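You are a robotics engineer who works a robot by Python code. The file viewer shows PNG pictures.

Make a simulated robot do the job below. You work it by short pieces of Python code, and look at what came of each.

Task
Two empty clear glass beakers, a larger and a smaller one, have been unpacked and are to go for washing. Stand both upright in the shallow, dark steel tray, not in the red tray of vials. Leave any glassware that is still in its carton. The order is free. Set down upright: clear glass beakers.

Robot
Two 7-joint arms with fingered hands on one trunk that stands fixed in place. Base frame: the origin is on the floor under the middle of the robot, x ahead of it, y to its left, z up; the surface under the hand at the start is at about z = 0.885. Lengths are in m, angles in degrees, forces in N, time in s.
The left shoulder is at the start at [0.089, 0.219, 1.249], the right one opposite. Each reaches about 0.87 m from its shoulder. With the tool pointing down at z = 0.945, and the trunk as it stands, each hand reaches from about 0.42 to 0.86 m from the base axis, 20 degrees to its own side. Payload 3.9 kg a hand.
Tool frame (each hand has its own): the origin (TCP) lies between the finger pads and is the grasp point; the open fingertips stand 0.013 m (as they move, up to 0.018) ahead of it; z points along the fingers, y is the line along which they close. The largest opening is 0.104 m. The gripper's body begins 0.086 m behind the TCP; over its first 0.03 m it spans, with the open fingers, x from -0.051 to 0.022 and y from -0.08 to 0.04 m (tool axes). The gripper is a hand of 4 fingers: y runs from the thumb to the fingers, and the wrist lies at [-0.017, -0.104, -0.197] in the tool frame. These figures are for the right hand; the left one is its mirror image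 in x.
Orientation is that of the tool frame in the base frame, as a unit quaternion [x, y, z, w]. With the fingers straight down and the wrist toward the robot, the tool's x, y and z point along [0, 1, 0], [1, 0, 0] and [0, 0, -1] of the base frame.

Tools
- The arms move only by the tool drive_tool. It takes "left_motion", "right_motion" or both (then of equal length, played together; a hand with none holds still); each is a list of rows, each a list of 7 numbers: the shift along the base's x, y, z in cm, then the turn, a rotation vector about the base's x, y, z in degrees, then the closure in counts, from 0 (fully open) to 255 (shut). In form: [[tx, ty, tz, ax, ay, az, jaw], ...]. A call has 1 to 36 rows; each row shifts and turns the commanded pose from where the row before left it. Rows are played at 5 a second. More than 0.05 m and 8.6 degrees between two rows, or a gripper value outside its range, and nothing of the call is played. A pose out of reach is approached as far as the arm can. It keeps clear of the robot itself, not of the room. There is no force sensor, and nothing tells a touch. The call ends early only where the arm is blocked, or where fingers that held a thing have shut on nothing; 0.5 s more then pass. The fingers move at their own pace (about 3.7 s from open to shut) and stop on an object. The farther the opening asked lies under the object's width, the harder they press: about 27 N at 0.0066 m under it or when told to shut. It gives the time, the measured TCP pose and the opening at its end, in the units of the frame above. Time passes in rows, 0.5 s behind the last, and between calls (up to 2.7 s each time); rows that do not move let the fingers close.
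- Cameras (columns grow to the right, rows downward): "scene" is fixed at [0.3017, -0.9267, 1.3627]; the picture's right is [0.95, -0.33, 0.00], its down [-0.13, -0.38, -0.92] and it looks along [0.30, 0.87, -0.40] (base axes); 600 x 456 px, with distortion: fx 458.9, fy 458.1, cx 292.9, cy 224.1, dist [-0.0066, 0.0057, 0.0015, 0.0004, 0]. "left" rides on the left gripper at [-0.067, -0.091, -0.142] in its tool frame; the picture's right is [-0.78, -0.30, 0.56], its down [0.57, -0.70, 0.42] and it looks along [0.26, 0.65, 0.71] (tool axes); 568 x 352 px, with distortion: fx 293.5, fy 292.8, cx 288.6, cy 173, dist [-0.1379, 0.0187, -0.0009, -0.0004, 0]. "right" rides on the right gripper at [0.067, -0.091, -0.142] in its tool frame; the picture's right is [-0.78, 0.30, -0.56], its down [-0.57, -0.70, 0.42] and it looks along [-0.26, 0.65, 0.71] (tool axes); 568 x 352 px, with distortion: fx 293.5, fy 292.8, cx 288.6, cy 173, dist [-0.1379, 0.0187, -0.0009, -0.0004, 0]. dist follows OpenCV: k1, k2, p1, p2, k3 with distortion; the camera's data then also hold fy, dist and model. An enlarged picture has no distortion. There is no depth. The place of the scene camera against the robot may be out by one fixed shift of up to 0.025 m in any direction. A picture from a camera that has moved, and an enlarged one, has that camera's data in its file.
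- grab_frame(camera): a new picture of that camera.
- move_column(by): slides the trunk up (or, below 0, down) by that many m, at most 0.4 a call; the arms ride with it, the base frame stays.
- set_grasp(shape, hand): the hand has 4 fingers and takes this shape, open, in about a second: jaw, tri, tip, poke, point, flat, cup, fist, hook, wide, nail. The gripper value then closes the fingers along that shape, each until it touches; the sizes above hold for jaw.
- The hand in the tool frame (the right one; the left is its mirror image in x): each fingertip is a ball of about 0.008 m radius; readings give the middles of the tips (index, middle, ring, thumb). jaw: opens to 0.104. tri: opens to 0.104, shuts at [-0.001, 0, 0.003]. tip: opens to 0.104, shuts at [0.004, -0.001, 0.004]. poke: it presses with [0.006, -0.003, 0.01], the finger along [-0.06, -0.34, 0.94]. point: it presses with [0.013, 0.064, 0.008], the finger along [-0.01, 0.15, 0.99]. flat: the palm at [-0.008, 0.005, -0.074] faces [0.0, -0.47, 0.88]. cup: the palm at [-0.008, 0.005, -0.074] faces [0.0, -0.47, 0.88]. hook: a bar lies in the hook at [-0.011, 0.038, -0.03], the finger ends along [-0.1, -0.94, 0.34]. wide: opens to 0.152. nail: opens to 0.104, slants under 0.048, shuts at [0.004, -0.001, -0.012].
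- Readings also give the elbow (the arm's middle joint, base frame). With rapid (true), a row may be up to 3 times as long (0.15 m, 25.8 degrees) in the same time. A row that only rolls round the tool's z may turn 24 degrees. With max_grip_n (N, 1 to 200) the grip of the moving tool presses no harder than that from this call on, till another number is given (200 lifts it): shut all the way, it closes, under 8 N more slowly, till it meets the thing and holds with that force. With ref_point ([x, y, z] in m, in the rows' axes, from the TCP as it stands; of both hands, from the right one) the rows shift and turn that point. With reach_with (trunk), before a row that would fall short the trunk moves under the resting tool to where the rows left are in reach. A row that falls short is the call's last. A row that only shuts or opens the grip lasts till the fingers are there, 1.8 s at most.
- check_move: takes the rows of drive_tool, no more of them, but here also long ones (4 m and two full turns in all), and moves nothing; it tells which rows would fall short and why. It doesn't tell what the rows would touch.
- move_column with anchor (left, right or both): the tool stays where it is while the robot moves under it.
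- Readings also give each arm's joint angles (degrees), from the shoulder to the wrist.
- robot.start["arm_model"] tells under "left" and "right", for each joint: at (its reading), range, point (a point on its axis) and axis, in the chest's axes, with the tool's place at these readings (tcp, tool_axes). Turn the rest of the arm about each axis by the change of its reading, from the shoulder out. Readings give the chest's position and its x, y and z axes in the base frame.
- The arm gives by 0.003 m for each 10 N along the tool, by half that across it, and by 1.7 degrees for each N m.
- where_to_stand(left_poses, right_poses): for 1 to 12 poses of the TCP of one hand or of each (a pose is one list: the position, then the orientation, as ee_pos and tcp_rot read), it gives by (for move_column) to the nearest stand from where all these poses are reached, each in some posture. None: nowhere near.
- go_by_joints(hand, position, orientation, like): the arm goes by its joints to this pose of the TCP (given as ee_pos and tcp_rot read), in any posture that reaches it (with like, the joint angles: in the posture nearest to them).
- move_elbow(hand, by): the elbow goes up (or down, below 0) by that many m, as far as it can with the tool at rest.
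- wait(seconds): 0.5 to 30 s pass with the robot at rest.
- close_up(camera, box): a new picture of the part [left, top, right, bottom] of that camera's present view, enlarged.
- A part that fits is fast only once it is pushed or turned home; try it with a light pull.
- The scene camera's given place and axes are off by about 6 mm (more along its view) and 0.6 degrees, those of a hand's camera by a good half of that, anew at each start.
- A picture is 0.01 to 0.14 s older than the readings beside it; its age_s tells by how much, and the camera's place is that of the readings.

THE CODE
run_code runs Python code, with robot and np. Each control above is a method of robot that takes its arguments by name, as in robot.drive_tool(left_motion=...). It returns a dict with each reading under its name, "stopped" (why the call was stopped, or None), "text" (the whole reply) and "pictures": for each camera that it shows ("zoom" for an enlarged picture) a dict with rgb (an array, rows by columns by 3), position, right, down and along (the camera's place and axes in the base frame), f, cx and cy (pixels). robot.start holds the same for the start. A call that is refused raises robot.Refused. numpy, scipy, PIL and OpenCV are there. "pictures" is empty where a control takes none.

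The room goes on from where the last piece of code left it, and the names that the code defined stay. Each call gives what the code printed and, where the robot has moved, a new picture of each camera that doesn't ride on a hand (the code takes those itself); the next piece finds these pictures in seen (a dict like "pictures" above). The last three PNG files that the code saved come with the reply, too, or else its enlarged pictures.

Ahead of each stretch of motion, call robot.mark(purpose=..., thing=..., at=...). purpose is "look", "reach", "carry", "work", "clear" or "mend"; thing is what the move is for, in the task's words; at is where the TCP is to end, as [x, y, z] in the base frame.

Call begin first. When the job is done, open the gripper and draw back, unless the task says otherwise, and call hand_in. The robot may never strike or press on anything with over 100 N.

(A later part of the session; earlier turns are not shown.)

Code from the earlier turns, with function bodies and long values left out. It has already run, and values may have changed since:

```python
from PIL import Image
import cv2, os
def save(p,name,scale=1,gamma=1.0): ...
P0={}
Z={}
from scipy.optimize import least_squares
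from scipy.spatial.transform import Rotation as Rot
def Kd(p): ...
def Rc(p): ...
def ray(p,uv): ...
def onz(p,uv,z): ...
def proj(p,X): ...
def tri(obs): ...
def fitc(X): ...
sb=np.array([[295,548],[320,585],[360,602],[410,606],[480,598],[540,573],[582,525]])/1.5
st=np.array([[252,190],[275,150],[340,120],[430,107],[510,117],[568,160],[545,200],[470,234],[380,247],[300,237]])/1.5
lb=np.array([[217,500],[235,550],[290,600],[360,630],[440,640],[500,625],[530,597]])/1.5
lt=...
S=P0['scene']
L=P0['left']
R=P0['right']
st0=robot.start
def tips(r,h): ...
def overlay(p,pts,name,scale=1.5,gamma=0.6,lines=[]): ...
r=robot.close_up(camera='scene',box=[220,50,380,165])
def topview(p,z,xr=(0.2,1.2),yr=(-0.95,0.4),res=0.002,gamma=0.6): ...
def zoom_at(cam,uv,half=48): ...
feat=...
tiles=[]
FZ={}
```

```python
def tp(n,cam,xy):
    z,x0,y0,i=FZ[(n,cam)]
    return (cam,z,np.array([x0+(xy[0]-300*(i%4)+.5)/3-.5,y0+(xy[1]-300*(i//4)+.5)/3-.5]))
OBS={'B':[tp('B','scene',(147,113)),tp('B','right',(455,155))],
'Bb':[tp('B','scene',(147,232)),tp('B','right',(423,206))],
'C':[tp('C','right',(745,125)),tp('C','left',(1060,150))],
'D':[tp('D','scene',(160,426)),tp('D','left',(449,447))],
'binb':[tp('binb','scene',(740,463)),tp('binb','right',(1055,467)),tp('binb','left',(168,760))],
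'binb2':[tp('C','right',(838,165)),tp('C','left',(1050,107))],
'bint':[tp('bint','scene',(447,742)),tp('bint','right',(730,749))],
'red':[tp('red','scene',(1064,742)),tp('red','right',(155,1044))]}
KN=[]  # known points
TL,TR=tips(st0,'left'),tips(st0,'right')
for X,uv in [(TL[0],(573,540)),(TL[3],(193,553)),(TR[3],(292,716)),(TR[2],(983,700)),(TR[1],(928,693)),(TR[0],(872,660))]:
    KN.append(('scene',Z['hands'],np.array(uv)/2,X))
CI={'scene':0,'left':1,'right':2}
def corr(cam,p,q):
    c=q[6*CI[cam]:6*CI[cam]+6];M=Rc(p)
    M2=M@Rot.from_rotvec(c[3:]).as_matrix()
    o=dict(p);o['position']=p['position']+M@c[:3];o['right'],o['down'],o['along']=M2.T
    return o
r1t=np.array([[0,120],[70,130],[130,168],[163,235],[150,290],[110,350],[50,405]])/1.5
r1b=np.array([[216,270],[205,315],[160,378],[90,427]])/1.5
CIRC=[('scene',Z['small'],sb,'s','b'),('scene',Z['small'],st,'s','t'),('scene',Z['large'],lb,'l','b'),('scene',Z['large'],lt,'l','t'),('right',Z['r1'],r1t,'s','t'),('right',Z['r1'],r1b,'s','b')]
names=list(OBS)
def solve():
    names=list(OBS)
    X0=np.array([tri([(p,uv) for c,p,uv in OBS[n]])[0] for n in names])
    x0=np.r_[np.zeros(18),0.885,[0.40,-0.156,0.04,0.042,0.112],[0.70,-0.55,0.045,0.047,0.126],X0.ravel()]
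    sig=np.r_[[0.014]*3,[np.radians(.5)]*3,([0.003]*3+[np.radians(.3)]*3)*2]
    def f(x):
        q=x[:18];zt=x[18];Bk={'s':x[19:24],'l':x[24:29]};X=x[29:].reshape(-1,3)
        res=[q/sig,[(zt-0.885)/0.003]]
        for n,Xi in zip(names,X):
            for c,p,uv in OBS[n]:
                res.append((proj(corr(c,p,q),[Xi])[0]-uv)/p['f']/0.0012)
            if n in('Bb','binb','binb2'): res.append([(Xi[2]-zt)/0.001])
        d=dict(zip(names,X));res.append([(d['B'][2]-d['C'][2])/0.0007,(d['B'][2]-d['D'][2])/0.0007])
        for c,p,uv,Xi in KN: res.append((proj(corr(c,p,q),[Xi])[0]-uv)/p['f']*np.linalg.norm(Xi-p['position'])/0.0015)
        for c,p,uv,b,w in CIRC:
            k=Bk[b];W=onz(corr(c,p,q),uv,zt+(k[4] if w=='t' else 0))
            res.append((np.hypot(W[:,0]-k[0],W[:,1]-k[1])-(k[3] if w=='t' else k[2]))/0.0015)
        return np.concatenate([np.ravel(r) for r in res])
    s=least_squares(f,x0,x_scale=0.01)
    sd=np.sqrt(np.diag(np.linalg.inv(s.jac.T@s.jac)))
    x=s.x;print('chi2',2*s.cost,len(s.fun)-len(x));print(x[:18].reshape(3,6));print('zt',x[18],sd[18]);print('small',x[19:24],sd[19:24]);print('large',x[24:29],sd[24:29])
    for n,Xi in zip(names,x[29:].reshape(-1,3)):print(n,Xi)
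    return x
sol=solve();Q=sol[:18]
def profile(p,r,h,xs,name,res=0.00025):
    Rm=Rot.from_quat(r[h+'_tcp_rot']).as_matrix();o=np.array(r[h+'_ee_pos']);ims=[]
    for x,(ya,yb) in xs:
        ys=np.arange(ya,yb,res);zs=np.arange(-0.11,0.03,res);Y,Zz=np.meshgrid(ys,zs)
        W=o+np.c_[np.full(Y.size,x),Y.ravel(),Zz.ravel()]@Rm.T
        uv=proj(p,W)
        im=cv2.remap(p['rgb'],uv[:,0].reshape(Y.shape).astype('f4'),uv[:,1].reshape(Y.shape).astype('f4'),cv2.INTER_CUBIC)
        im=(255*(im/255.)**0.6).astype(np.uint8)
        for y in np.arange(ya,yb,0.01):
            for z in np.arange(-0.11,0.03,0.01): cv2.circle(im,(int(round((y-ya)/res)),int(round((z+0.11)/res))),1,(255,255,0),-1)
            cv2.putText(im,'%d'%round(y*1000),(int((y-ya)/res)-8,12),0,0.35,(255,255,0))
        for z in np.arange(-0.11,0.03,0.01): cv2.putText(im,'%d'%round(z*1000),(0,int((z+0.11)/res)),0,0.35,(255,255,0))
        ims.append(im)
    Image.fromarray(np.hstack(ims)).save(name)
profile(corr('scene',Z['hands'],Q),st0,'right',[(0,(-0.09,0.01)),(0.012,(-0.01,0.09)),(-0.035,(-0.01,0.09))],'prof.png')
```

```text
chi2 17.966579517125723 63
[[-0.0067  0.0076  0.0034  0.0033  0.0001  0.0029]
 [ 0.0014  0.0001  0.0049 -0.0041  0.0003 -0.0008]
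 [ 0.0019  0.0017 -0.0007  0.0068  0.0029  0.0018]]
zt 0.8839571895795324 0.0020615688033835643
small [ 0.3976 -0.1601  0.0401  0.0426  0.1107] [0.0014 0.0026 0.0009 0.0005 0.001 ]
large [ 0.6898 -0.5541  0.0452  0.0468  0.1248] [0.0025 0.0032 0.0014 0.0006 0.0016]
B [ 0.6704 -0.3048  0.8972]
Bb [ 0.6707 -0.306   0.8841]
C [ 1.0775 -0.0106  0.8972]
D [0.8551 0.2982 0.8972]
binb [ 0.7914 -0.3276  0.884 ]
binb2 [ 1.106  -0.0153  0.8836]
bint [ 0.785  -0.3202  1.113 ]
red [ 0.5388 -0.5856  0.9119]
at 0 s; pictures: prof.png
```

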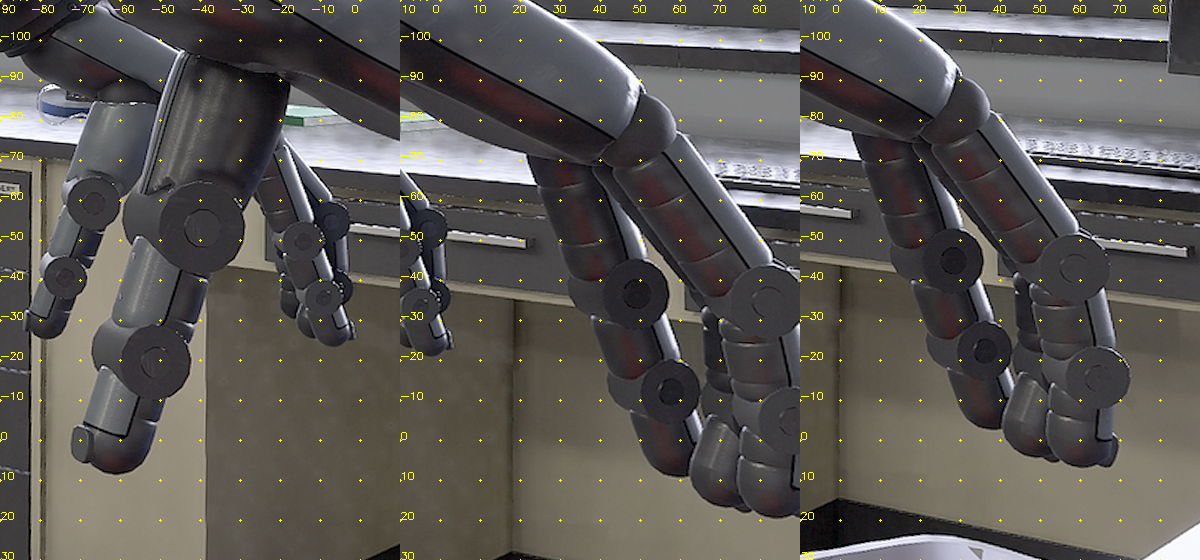

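```python
from scipy.interpolate import PchipInterpolator, CubicSpline
from scipy.spatial.transform import Slerp
RD=Rot.from_matrix(np.array([[0,1,0],[1,0,0],[0,0,-1.]]).T)
def ori(yaw,lean=0,pitch=0):
    # lean>0: wrist leans toward tool +x
    return Rot.from_euler('z',yaw,degrees=True)*RD*Rot.from_euler('y',-lean,degrees=True)*Rot.from_euler('x',pitch,degrees=True)
CMD={h:[np.array(st0[h+'_ee_pos']),Rot.from_quat(st0[h+'_tcp_rot']),0] for h in('left','right')}
def longrows(h,poses,jaw=0):
    p,R_,_=CMD[h];rows=[]
    for q,Rq in poses:
        rows.append([*((np.array(q)-p)*100),*(Rq*R_.inv()).as_rotvec(degrees=True),jaw]);p=np.array(q);R_=Rq
    return [[float(v) for v in r] for r in rows]
SM=sol[19:24].copy();LG=sol[24:29].copy();ZT=sol[18]
print(ori(45,20).as_matrix())
for yaw in(-30,-45):
    r=robot.check_move(left_motion=longrows('left',[((0.395,-0.164,1.045),ori(yaw)),((0.395,-0.164,0.98),ori(yaw)),((0.395,-0.164,1.03),ori(yaw)),((0.65,0.0,1.03),ori(-15)),((0.65,0,0.98),ori(-15))]))
    print(yaw,r['text'])
for yaw in (35,40,45):
  for lean in (0,8,12,16,20):
    o=ori(yaw,lean)
    r=robot.check_move(right_motion=longrows('right',[((0.680,-0.544,1.06),o),((0.686,-0.550,0.992),o),((0.68,-0.544,1.04),o),((0.62,-0.35,1.04),o),((0.69,-0.16,1.04),o),((0.69,-0.16,0.992),o)]))
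    print(yaw,lean,r['text'][:400])
```

```text
[[-0.6645  0.7071  0.2418]
 [ 0.6645  0.7071 -0.2418]
 [-0.342   0.     -0.9397]]
-30 every row is in reach
left fingertips at the last pose, as now bent (base frame): [[0.704, -0.026, 0.977], [0.711, -0.005, 0.976], [0.717, 0.019, 0.98], [0.592, 0.016, 0.979]]
-45 every row is in reach
left fingertips at the last pose, as now bent (base frame): [[0.704, -0.026, 0.977], [0.711, -0.005, 0.976], [0.717, 0.019, 0.98], [0.592, 0.016, 0.979]]
35 0 right hand would fall short: row 1, 2, 3 (row 1: the arm is stretched; short by 0.006 m and 1.0 degrees; another posture of the arm reaches the last pose; with reach_with the robot looks for a place from which the rows are in reach)
right fingertips at the last pose, as now bent (base frame): [[0.731, -0.118, 0.99], [0.745, -0.136, 0.989], [0.758, -0.156, 0.993], [0.64, -0.196, 0.992]]
35 8 every row is in reach
right fingertips at the last pose, as now bent (base frame): [[0.731, -0.118, 0.988], [0.745, -0.137, 0.99], [0.758, -0.156, 0.998], [0.641, -0.196, 0.992]]
35 12 every row is in reach
right fingertips at the last pose, as now bent (base frame): [[0.732, -0.119, 0.987], [0.745, -0.137, 0.991], [0.758, -0.156, 1.0], [0.641, -0.196, 0.992]]
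35 16 every row is in reach
right fingertips at the last pose, as now bent (base frame): [[0.732, -0.119, 0.987], [0.745, -0.137, 0.992], [0.757, -0.155, 1.002], [0.641, -0.196, 0.992]]
35 20 every row is in reach
right fingertips at the last pose, as now bent (base frame): [[0.732, -0.119, 0.986], [0.746, -0.137, 0.993], [0.757, -0.155, 1.005], [0.641, -0.196, 0.992]]
40 0 right hand would fall short: row 1, 2, 3 (row 1: the arm is stretched; short by 0.016 m and 2.0 degrees; another posture of the arm reaches the last pose; with reach_with the robot looks for a place from which the rows are in reach)
right fingertips at the last pose, as now bent (base frame): [[0.727, -0.114, 0.99], [0.743, -0.131, 0.989], [0.757, -0.15, 0.993], [0.644, -0.2, 0.992]]
40 8 every row is in reach
right fingertips at the last pose, as now bent (base frame): [[0.727, -0.115, 0.988], [0.743, -0.132, 0.99], [0.757, -0.15, 0.998], [0.644, -0.2, 0.992]]
40 12 every row is in reach
right fingertips at the last pose, as now bent (base frame): [[0.728, -0.115, 0.987], [0.743, -0.132, 0.991], [0.757, -0.15, 1.0], [0.644, -0.2, 0.992]]
40 16 every row is in reach
right fingertips at the last pose, as now bent (base frame): [[0.728, -0.115, 0.987], [0.743, -0.132, 0.992], [0.756, -0.149, 1.002], [0.644, -0.2, 0.992]]
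40 20 every row is in reach
right fingertips at the last pose, as now bent (base frame): [[0.728, -0.116, 0.986], [0.743, -0.132, 0.993], [0.756, -0.149, 1.005], [0.644, -0.2, 0.992]]
45 0 right hand would fall short: row 1, 2, 3 (row 1: the arm is stretched; short by 0.023 m and 3.0 degrees; another posture of the arm reaches the last pose; with reach_with the robot looks for a place from which the rows are in reach)
right fingertips at the last pose, as now bent (base frame): [[0.723, -0.111, 0.99], [0.74, -0.127, 0.989], [0.756, -0.145, 0.993], [0.647, -0.204, 0.992]]
45 8 right hand would fall short: row 2 (row 2: the arm is stretched; short by 0.046 m and 0.0 degrees; another posture of the arm reaches the last pose; with reach_with the robot looks for a place from which the rows are in reach)
right fingertips at the last pose, as now bent (base frame): [[0.723, -0.112, 0.988], [0.74, -0.127, 0.99], [0.756, -0.144, 0.998], [0.647, -0.204, 0.992]]
45 12 every row is in reach
right fingertips at the last pose, as now bent (base frame): [[0.724, -0.112, 0.987], [0.74, -0.127, 0.991], [0.756, -0.144, 1.0], [0.647, -0.204, 0.992]]
45 16 every row is in reach
right fingertips at the last pose, as now bent (base frame): [[0.724, -0.112, 0.987], [0.74, -0.127, 0.992], [0.755, -0.144, 1.002], [0.647, -0.204, 0.992]]
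45 20 every row is in reach
right fingertips at the last pose, as now bent (base frame): [[0.724, -0.113, 0.986], [0.74, -0.127, 0.993], [0.755, -0.143, 1.005], [0.647, -0.204, 0.992]]
at 0 s; pictures: scene
```

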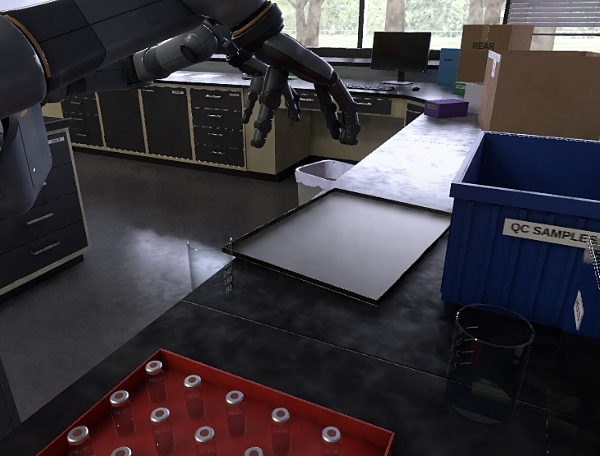

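```python
def path_rows(h,way,n,jaw=None):
    # way: list of (pos, Rot); smooth path with eased speed
    p0,R0,j0=CMD[h]
    P=np.array([p0]+[w[0] for w in way],float);Rs=[R0]+[w[1] for w in way]
    d=np.r_[0,np.cumsum(np.linalg.norm(np.diff(P,axis=0),axis=1)+1e-6)];d/=d[-1]
    rv=np.array([(r*R0.inv()).as_rotvec() for r in Rs])
    fp=PchipInterpolator(d,P);fr=PchipInterpolator(d,rv)
    t=np.arange(1,n+1)/n;s=0.8*(3*t**2-2*t**3)+0.2*t
    j1=j0 if jaw is None else jaw
    rows=[];p,R_=p0,R0;pts=[]
    for si,ti in zip(s,t):
        q=fp(si);Rq=Rot.from_rotvec(fr(si))*R0
        rows.append([float(v) for v in [*((q-p)*100),*(Rq*R_.inv()).as_rotvec(degrees=True),round(j0+(j1-j0)*ti)]]);p,R_=q,Rq;pts.append((q,Rq))
    return rows,pts
def show(r,h):
    print('stopped',r['stopped'],'t',r['clock'])
    for k in r:
        if k.startswith(h) or k.startswith('chest p'): print(k,r[k])
def go(h,way,n,jaw=None,**kw):
    rows,pts=path_rows(h,way,n,jaw)
    r=robot.drive_tool(**{h+'_motion':rows},**kw)
    if r['stopped'] is None: CMD[h]=[pts[-1][0],pts[-1][1],rows[-1][6]]
    else:
        CMD[h]=[np.array(r[h+'_ee_pos']),Rot.from_quat(r[h+'_tcp_rot']),rows[-1][6]];print(r['text'])
    show(r,h);print('cmd',CMD[h][0],'rot err',(Rot.from_quat(r[h+'_tcp_rot'])*CMD[h][1].inv()).as_rotvec(degrees=True))
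    return r
def beaker_pts(k,z0,n=36):
    a=np.linspace(0,2*np.pi,n,endpoint=False)
    return np.r_[np.c_[k[0]+k[2]*np.cos(a),k[1]+k[2]*np.sin(a),np.full(n,z0)],np.c_[k[0]+k[3]*np.cos(a),k[1]+k[3]*np.sin(a),np.full(n,z0+k[4])]]
oL=ori(-30)
gL=np.r_[SM[:2],1.04]-oL.apply([0.005,0,0])
robot.mark(purpose='reach',thing='smaller clear glass beaker',at=[float(gL[0]),float(gL[1]),0.98])
r=robot.set_grasp(shape='wide',hand='left');show(r,'left')
r1=go('left',[(gL+[0.035,0.045,0.035],ori(-25)),(gL,oL)],14,jaw=36)
L1=robot.grab_frame(camera='left')['pictures']['left']
overlay(corr('left',L1,Q),np.r_[beaker_pts(SM,ZT),tips(r1,'left')],'l1.png',2)
Z['s1']=robot.close_up(camera='scene',box=[130,150,300,310])['pictures']['zoom']
overlay(corr('scene',Z['s1'],Q),np.r_[beaker_pts(SM,ZT),tips(r1,'left')],'s1.png',2)
```

```text
stopped None t 0.9
left_ee_pos [0.5971, 0.1018, 1.1578]
left_tcp_rot [0.707, 0.707, 0.0, -0.001]
left_gripper_width 0.1484
left_shape wide
left_fingertips [[-0.0148, 0.0819, -0.0115], [0.0109, 0.0814, -0.0112], [0.0368, 0.0795, -0.0126], [-0.0002, -0.0836, -0.0138]]
left_joint angles [71.3, 58.9, -52.2, 116.4, 59.2, -89.1, 68.2]
left_elbow [0.3133, 0.4038, 1.2471]
chest position [0.0011, -0.0005, 1.2354]
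stopped None t 4.2
left_ee_pos [0.3956, -0.1636, 1.0381]
left_tcp_rot [0.865, 0.501, 0.001, -0.001]
left_gripper_width 0.1308
left_shape wide
left_fingertips [[-0.0139, 0.0711, -0.0052], [0.0106, 0.0727, -0.0036], [0.0364, 0.072, -0.0076], [-0.0001, -0.0739, -0.0055]]
left_joint angles [75.3, 24.3, -75.7, 124.2, 40.7, -88.0, 83.0]
left_elbow [0.3714, 0.2465, 1.1875]
left joints allow a turn about the tool's z of [240.0, -90.0]
chest position [0.0001, -0.0006, 1.2353]
cmd [ 0.3951 -0.1644  1.04  ] rot err [ 0.1566 -0.042   0.1581]
at 4 s; pictures: scene, l1.png, s1.png
```

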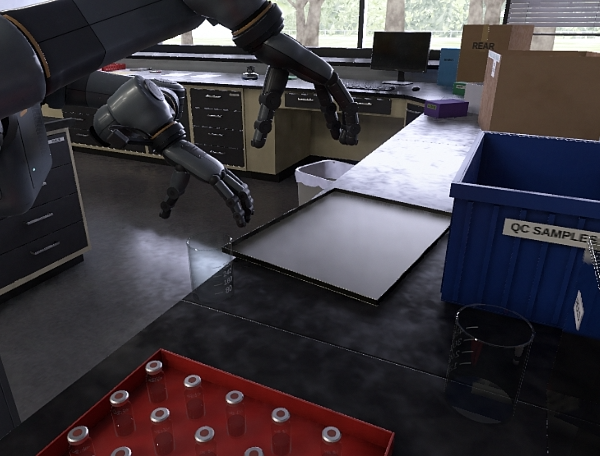

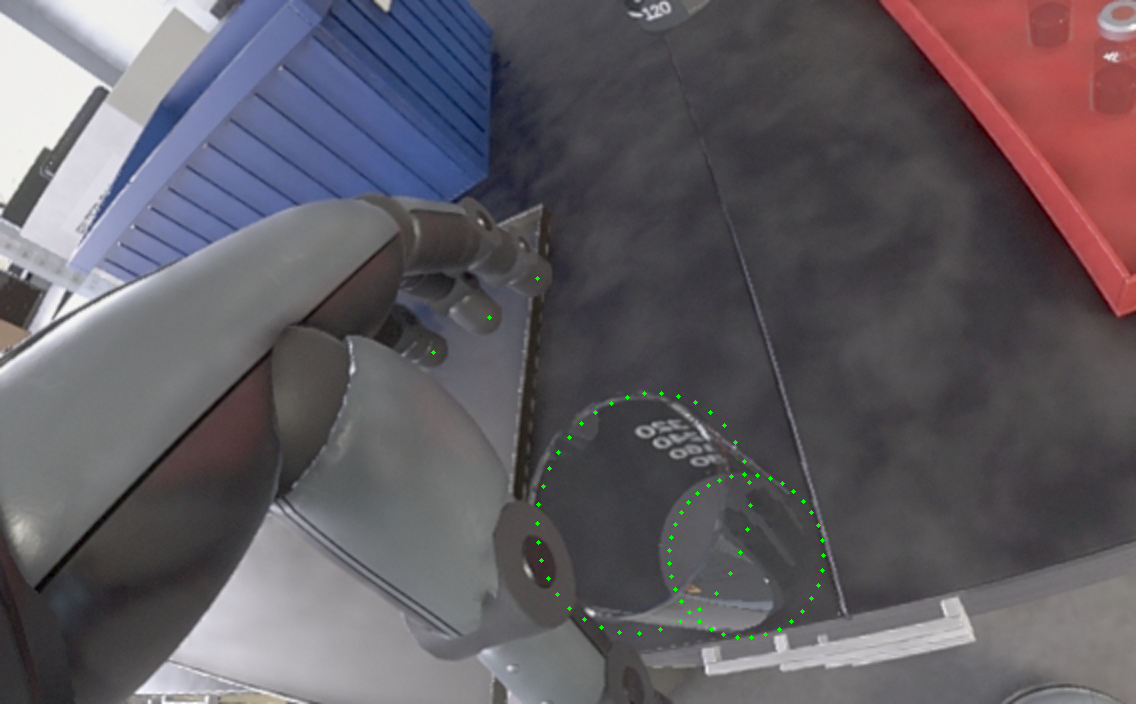

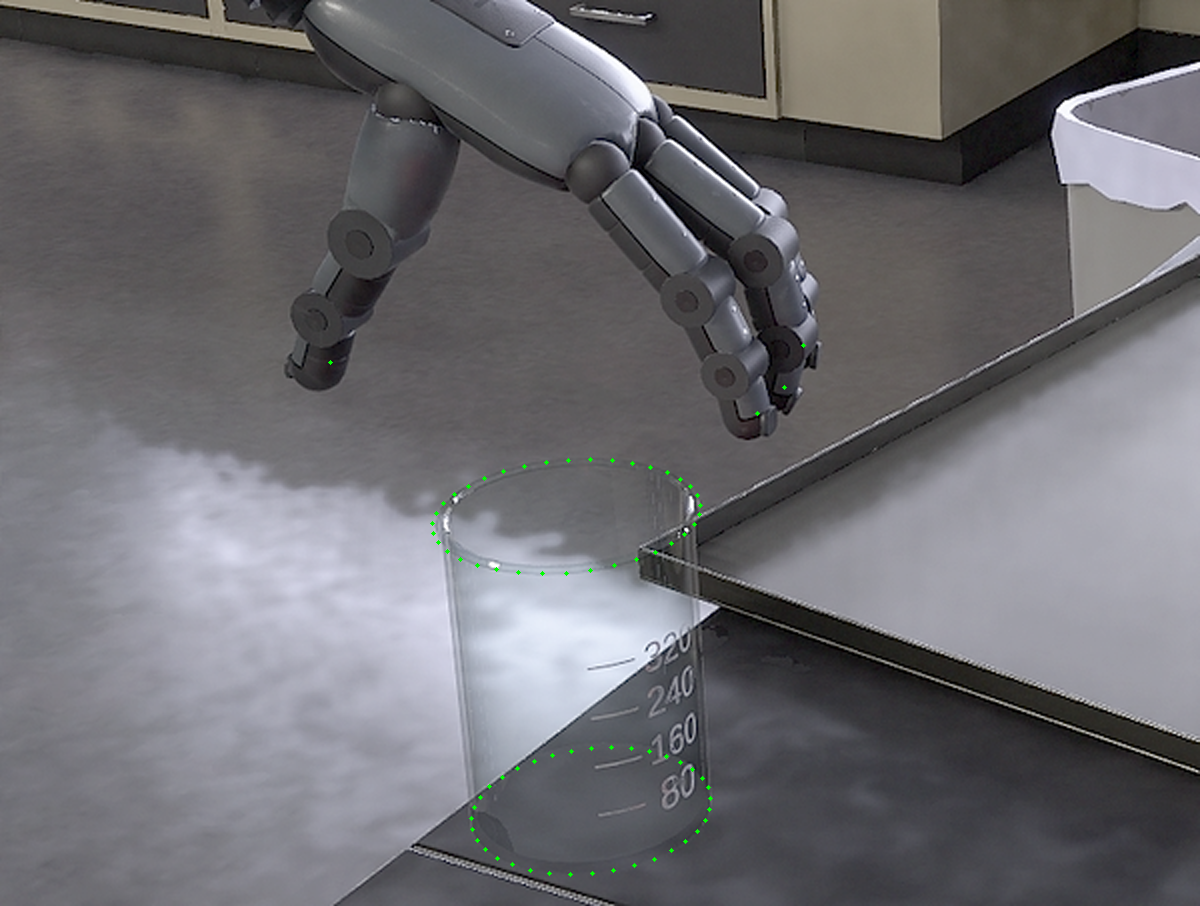

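```python
Z['l1a']=robot.close_up(camera='left',box=[230,180,450,335])['pictures']['zoom'];save(Z['l1a'],'a.png',2,0.55)
Z['l1b']=robot.close_up(camera='left',box=[170,75,330,195])['pictures']['zoom'];save(Z['l1b'],'b.png',2,0.55)
Z['l1c']=robot.close_up(camera='left',box=[280,0,390,66])['pictures']['zoom'];save(Z['l1c'],'c.png',2,0.55)
```

```text
at 4 s; pictures: a.png, b.png, c.png
```

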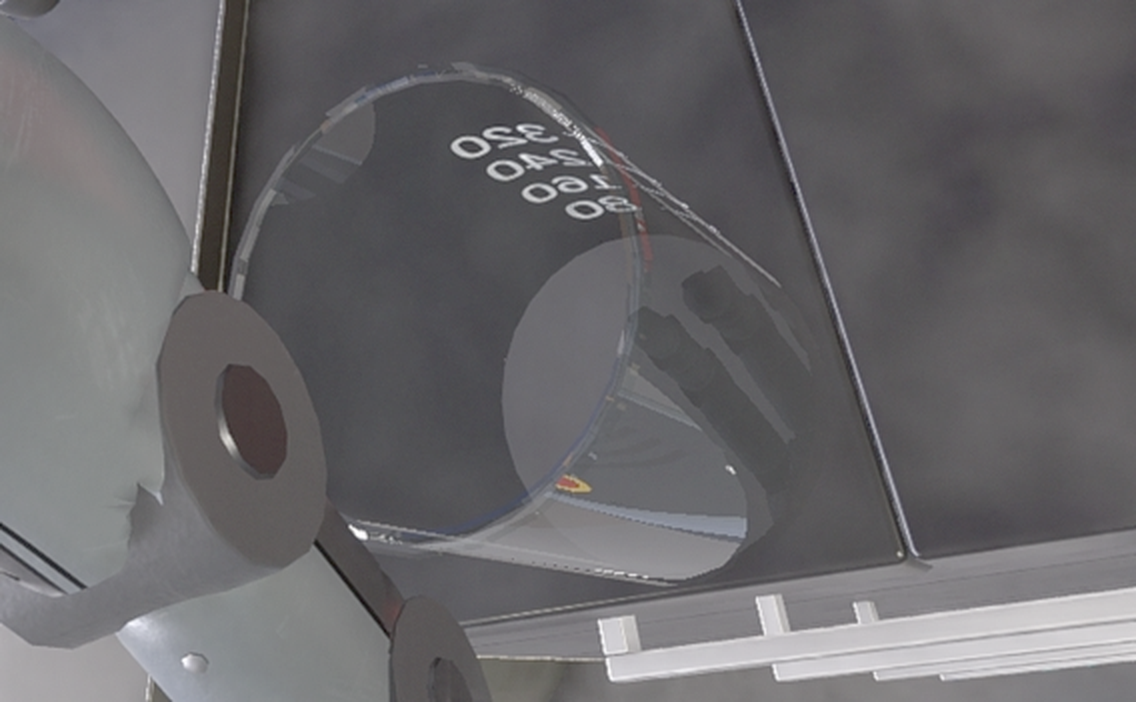

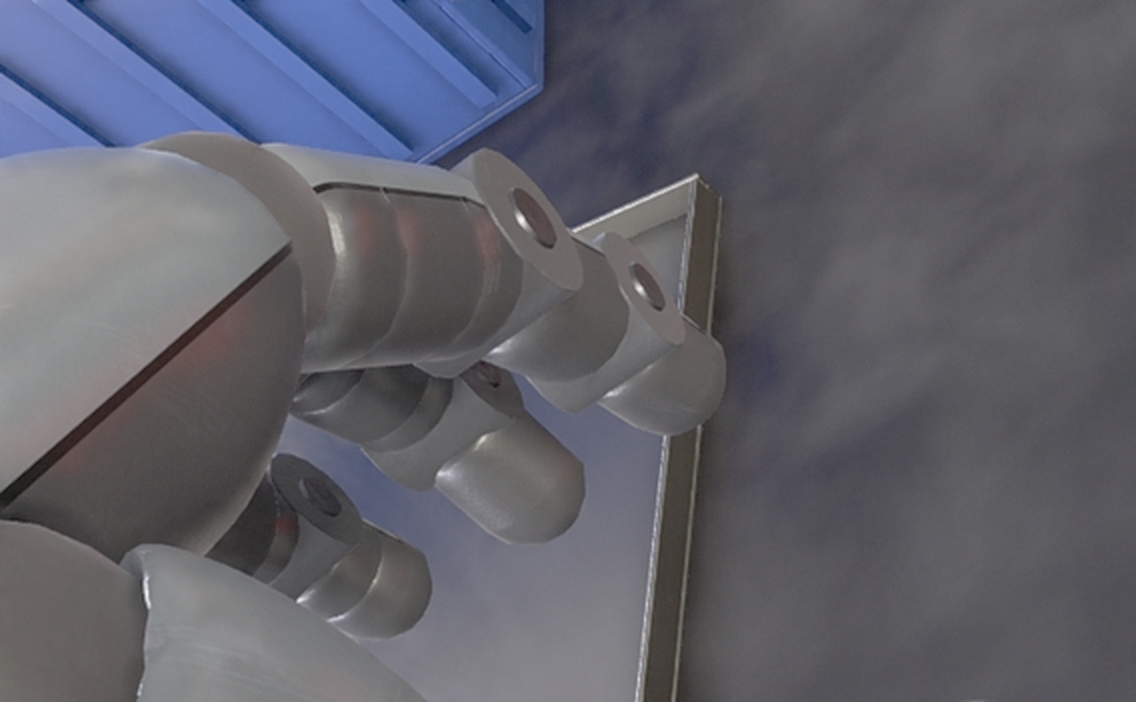

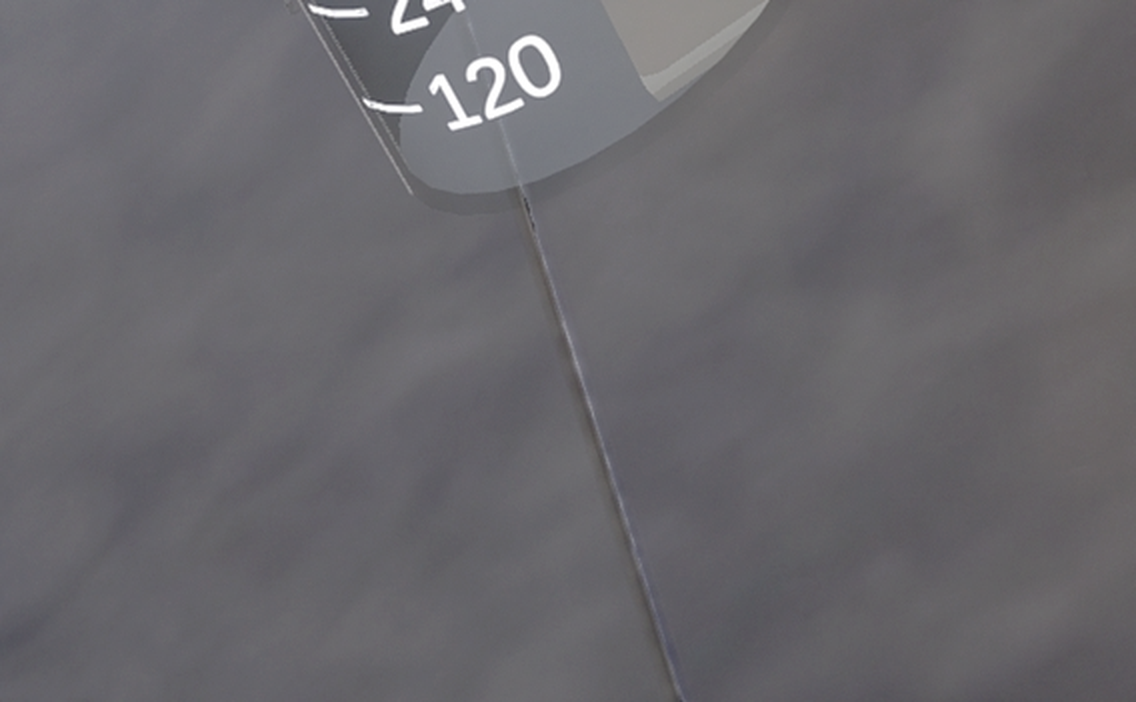

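```python
h2=lambda a:(np.array(a,float)+.5)/2-.5
OBS['B'].append(('left',Z['l1b'],h2((697,175))));OBS['Bb'].append(('left',Z['l1b'],h2((722,197))));OBS['binb'].append(('left',Z['l1b'],h2((544,91))))
OBS['seam']=[('left',Z['l1a'],h2((910,560))),('scene',Z['small'],np.array([222,575])/1.5)]
T1=tips(r1,'left')
for X,uv in [(T1[0],(674,383)),(T1[1],(530,490)),(T1[2],(385,590))]: KN.append(('left',Z['l1b'],h2(uv),X))
for X,uv in [(T1[3],(322,365)),(T1[0],(746,414))]: KN.append(('scene',Z['s1'],h2(uv),X))
CIRC+=[('left',Z['l1a'],h2([[229,280],[251,208],[290,150],[360,90],[455,62],[535,80],[605,135],[640,200],[651,270],[638,355],[600,440],[540,508],[470,545],[400,556]]),'s','t'),
('left',Z['l1a'],h2([[790,305],[818,370],[815,440],[785,510],[745,560]]),'s','b'),
('left',Z['l1c'],h2([[412,192],[440,212],[480,215],[540,203],[620,165],[690,110],[740,55]]),'l','b')]
sol=solve();Q=sol[:18];SM=sol[19:24].copy();LG=sol[24:29].copy();ZT=sol[18]
Rm=Rot.from_quat(r1['left_tcp_rot'])
print('rim centre in tool',Rm.inv().apply(np.r_[SM[:2],ZT+SM[4]]-r1['left_ee_pos']))
overlay(corr('left',Z['l1a'],Q),beaker_pts(SM,ZT),'a.png',2)
overlay(corr('scene',Z['s1'],Q),np.r_[beaker_pts(SM,ZT),T1],'s1.png',2)
```

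```text
chi2 42.67129960211032 106
[[-0.0037  0.0058  0.0139  0.0035 -0.0029  0.0012]
 [ 0.0035 -0.0006  0.0048 -0.0056 -0.0003 -0.0024]
 [ 0.0013  0.0002  0.0019  0.0077  0.001  -0.0004]]
zt 0.887517234117079 0.0009031040443767408
small [ 0.4005 -0.1608  0.0391  0.0416  0.1094] [0.0007 0.0009 0.0006 0.0003 0.0008]
large [ 0.6906 -0.5482  0.0448  0.0463  0.1228] [0.0015 0.0014 0.0007 0.0005 0.0009]
B [ 0.6695 -0.3033  0.9007]
Bb [ 0.67   -0.3043  0.8882]
C [ 1.0709 -0.011   0.9006]
D [0.8502 0.2939 0.9007]
binb [ 0.7889 -0.325   0.8878]
binb2 [ 1.0993 -0.0156  0.887 ]
bint [ 0.7828 -0.3179  1.1142]
red [ 0.5405 -0.5806  0.9157]
seam [ 0.3393 -0.163   0.8858]
rim centre in tool [0.0047 0.0029 0.0412]
at 4 s; pictures: a.png, s1.png
```

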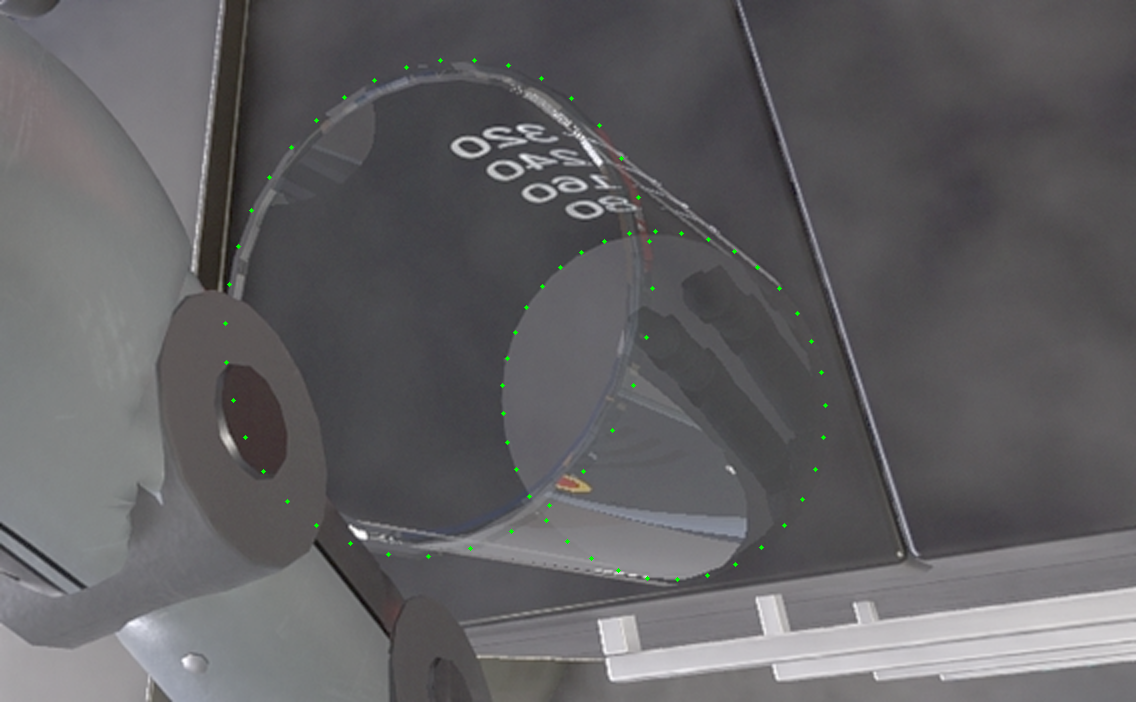

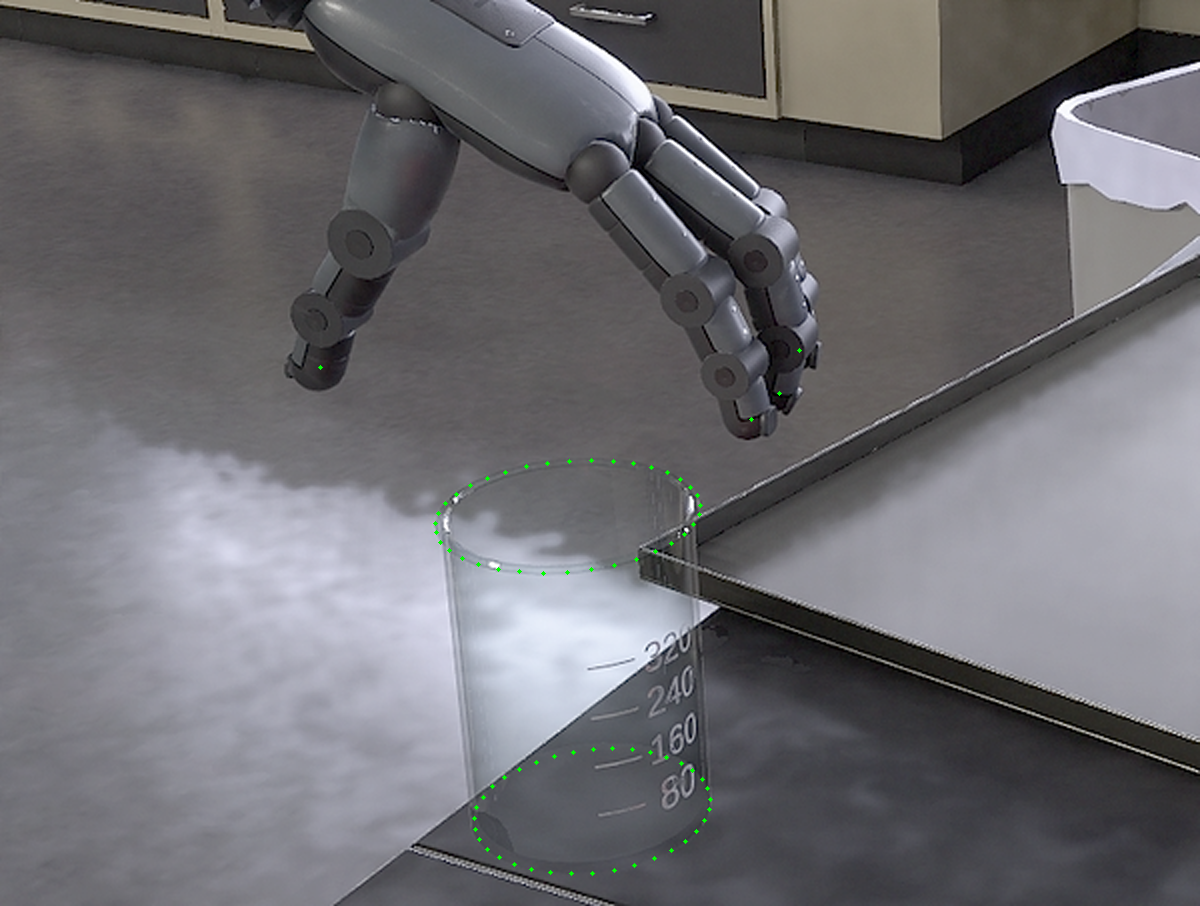

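```python
offL=np.array(r1['left_ee_pos'])-CMD['left'][0]
gL=np.r_[SM[:2],ZT+SM[4]-0.014]-oL.apply([0.004,0.0,0])-offL*0.6
r2=go('left',[(gL,oL)],6,jaw=52)
def grip(h,val,n=1,**kw):
    r=robot.drive_tool(**{h+'_motion':[[0,0,0,0,0,0,val]]*n},**kw);CMD[h][2]=val;show(r,h);return r
r3=grip('left',255,1,max_grip_n=14)
print(r3['text'])
L2=robot.grab_frame(camera='left')['pictures']['left']
overlay(corr('left',L2,Q),np.r_[beaker_pts(SM,ZT),tips(r3,'left')],'l1.png',2)
Z['s2']=robot.close_up(camera='scene',box=[140,180,290,310])['pictures']['zoom']
overlay(corr('scene',Z['s2'],Q),np.r_[beaker_pts(SM,ZT),tips(r3,'left')],'s1.png',2)
```

```text
stopped None t 5.9
left_ee_pos [0.3999, -0.164, 0.9844]
left_tcp_rot [0.865, 0.501, 0.001, -0.001]
left_gripper_width 0.1199
left_shape wide
left_fingertips [[-0.0126, 0.0662, -0.0024], [0.0113, 0.0686, -0.0013], [0.0363, 0.0685, -0.0043], [0.0001, -0.0658, -0.0019]]
left_joint angles [71.1, 23.8, -82.0, 121.1, 33.5, -83.2, 83.7]
left_elbow [0.3662, 0.2506, 1.1636]
left joints allow a turn about the tool's z of [240.0, -90.0]
chest position [0.0001, -0.0005, 1.2353]
cmd [ 0.3982 -0.1648  0.9841] rot err [ 0.1566 -0.042   0.1581]
stopped None t 8.8
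left_ee_pos [0.3998, -0.1641, 0.9845]
left_tcp_rot [0.865, 0.501, 0.001, -0.001]
left_gripper_width 0.0721
left_shape wide
left_fingertips [[-0.0114, 0.0416, 0.0036], [0.0115, 0.0421, 0.0039], [0.0333, 0.0365, 0.0], [-0.0006, -0.0452, 0.0025]]
left_joint angles [71.1, 23.8, -82.0, 121.1, 33.4, -83.2, 83.7]
left_elbow [0.3662, 0.2506, 1.1636]
left joints allow a turn about the tool's z of [240.0, -90.0]
chest position [0.0001, -0.0005, 1.2353]
clock: 8.8
left_ee_pos: [0.3998, -0.1641, 0.9845]
left_tcp_rot: [0.865, 0.501, 0.001, -0.001]
left_gripper_width: 0.0721
left_shape: wide
left_fingertips: [[-0.0114, 0.0416, 0.0036], [0.0115, 0.0421, 0.0039], [0.0333, 0.0365, 0.0], [-0.0006, -0.0452, 0.0025]]
left_joint angles: [71.1, 23.8, -82.0, 121.1, 33.4, -83.2, 83.7]
left_elbow: [0.3662, 0.2506, 1.1636]
right_ee_pos: [0.5127, -0.3352, 1.2117]
right_tcp_rot: [0.707, 0.708, 0.0, 0.0]
right_gripper_width: 0.1041
right_shape: jaw
right_fingertips: [[0.0126, 0.0594, 0.0023], [-0.0106, 0.06, 0.0043], [-0.0353, 0.0589, 0.0003], [0.0006, -0.0604, 0.0009]]
right_joint angles: [14.6, 97.7, 9.9, 125.6, 86.4, -76.4, 42.2]
right_elbow: [0.114, -0.5045, 1.2897]
left joints allow a turn about the tool's z of: [240.0, -90.0]
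trunk travel left (down, up): [-0.688, 0.252]
chest position: [0.0001, -0.0005, 1.2353]
chest axes: [[1.0, 0.0, -0.0001], [0.0, 1.0, 0.0002], [0.0001, -0.0002, 1.0]]
at 9 s; pictures: scene, l1.png, s1.png
```

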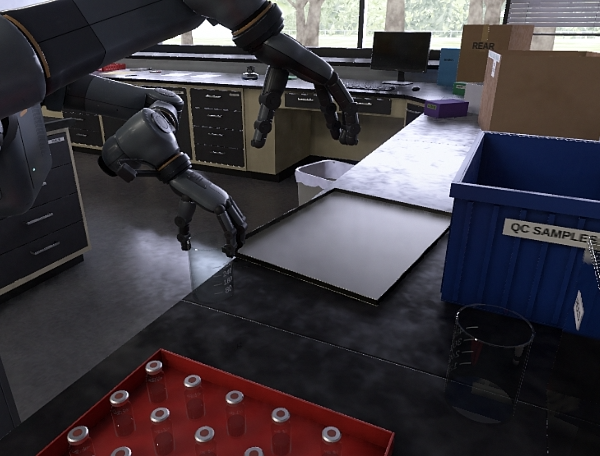

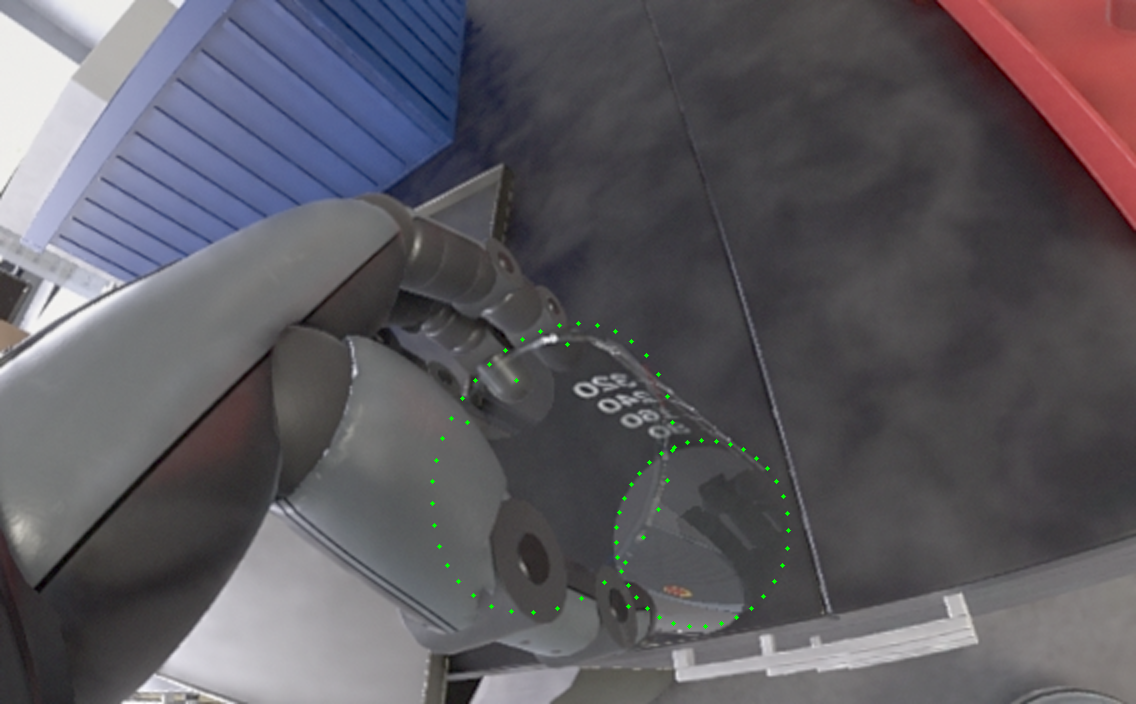

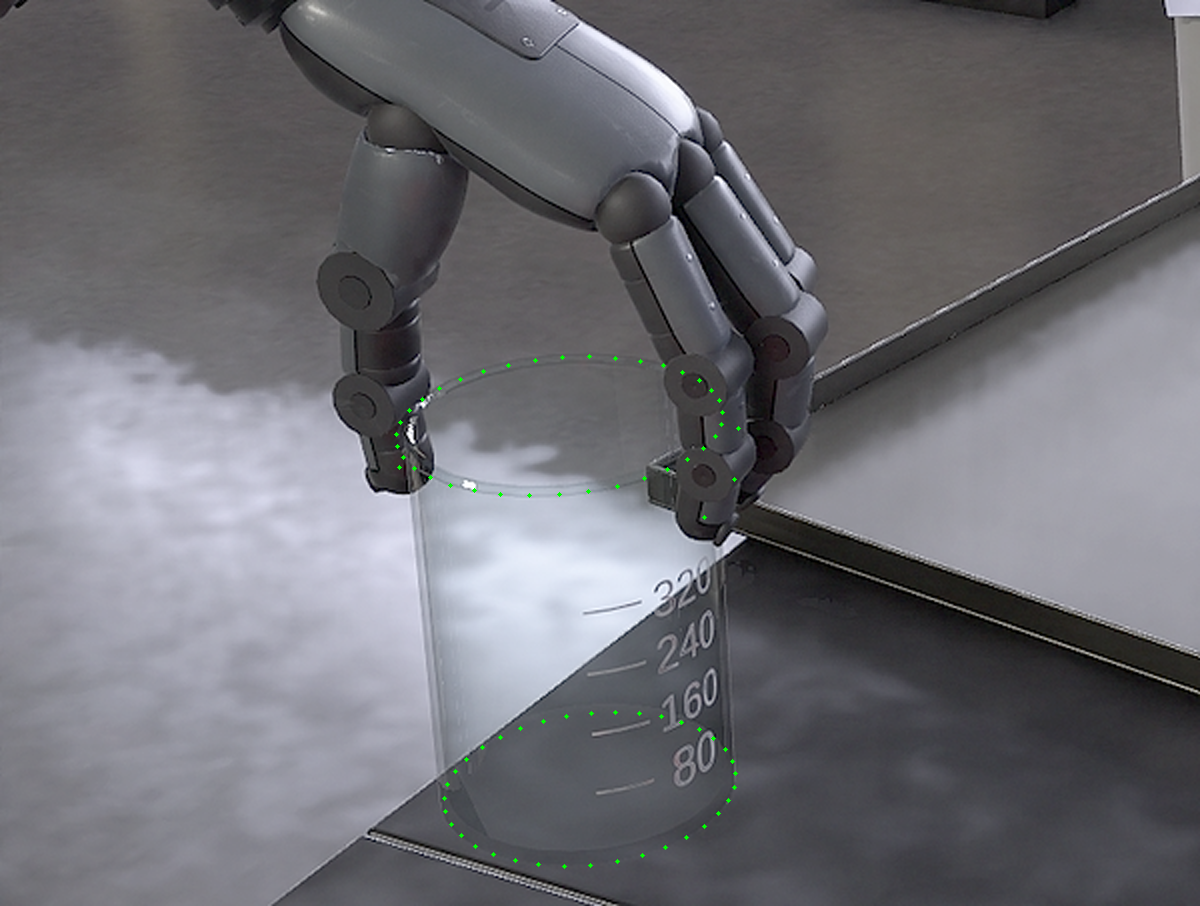

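```python
A=onz(corr('scene',Z['small'],Q),np.array([[496,213]])/1.5,0.9007)[0];Xs=dict(zip(OBS,sol[29:].reshape(-1,3)))
u=Xs['B']-A;v=Xs['D']-A;print(A,np.linalg.norm(u),np.linalg.norm(v));u/=np.linalg.norm(u);v/=np.linalg.norm(v)
TS=(A+0.125*u+0.15*v)[:2];TLg=(A+0.275*u+0.11*v)[:2];print(TS,TLg,np.linalg.norm(TS-TLg))
oL2=ori(-15);gz=CMD['left'][0][2];g0=CMD['left'][0].copy()
pL=np.r_[TS,gz]-oL2.apply([0.004,0,0])
robot.mark(purpose='carry',thing='smaller clear glass beaker',at=[float(pL[0]),float(pL[1]),float(gz+0.002)])
d=pL-g0
r4=go('left',[(g0+d*0.01+[0,0,0.028],oL),(g0+d*0.2+[0,0,0.06],ori(-27)),(g0+d*0.8+[0,0,0.055],ori(-18)),(pL+[0,0,0.018],oL2)],18)
L3=robot.grab_frame(camera='left')['pictures']['left']
def held(k,rg,rn,h):
    Ra=Rot.from_quat(rg[h+'_tcp_rot']);Rb=Rot.from_quat(rn[h+'_tcp_rot'])
    return Rb.apply(Ra.inv().apply(beaker_pts(k,ZT)-rg[h+'_ee_pos']))+rn[h+'_ee_pos']
H=held(SM,r3,r4,'left')
overlay(corr('left',L3,Q),np.r_[H,tips(r4,'left')],'l1.png',2)
c=proj(S,[H.mean(0)])[0]
Z['s3']=zoom_at('scene',c,70)
overlay(corr('scene',Z['s3'],Q),np.r_[H,tips(r4,'left')],'s1.png',2)
```

```text
[0.4487 0.0044 0.9007] 0.3786909592611053 0.49502034770547637
[ 0.6433 -0.0094] [ 0.6983 -0.1547] 0.1553224940814763
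stopped None t 12.8
left_ee_pos [0.643, -0.0138, 1.0016]
left_tcp_rot [0.792, 0.61, 0.002, 0.002]
left_gripper_width 0.0692
left_shape wide
left_fingertips [[-0.0103, 0.0405, 0.0041], [0.0115, 0.0421, 0.0039], [0.0336, 0.0369, 0.0005], [-0.0004, -0.0439, 0.0032]]
left_joint angles [70.2, 39.5, -71.3, 97.3, 45.7, -67.1, 63.5]
left_elbow [0.355, 0.3255, 1.1907]
left joints allow a turn about the tool's z of [100.0, -110.0]
chest position [0.0001, 0.0005, 1.2341]
cmd [ 0.6422 -0.0133  1.0021] rot err [-0.0423 -0.3214  0.2071]
at 13 s; pictures: scene, l1.png, s1.png
```

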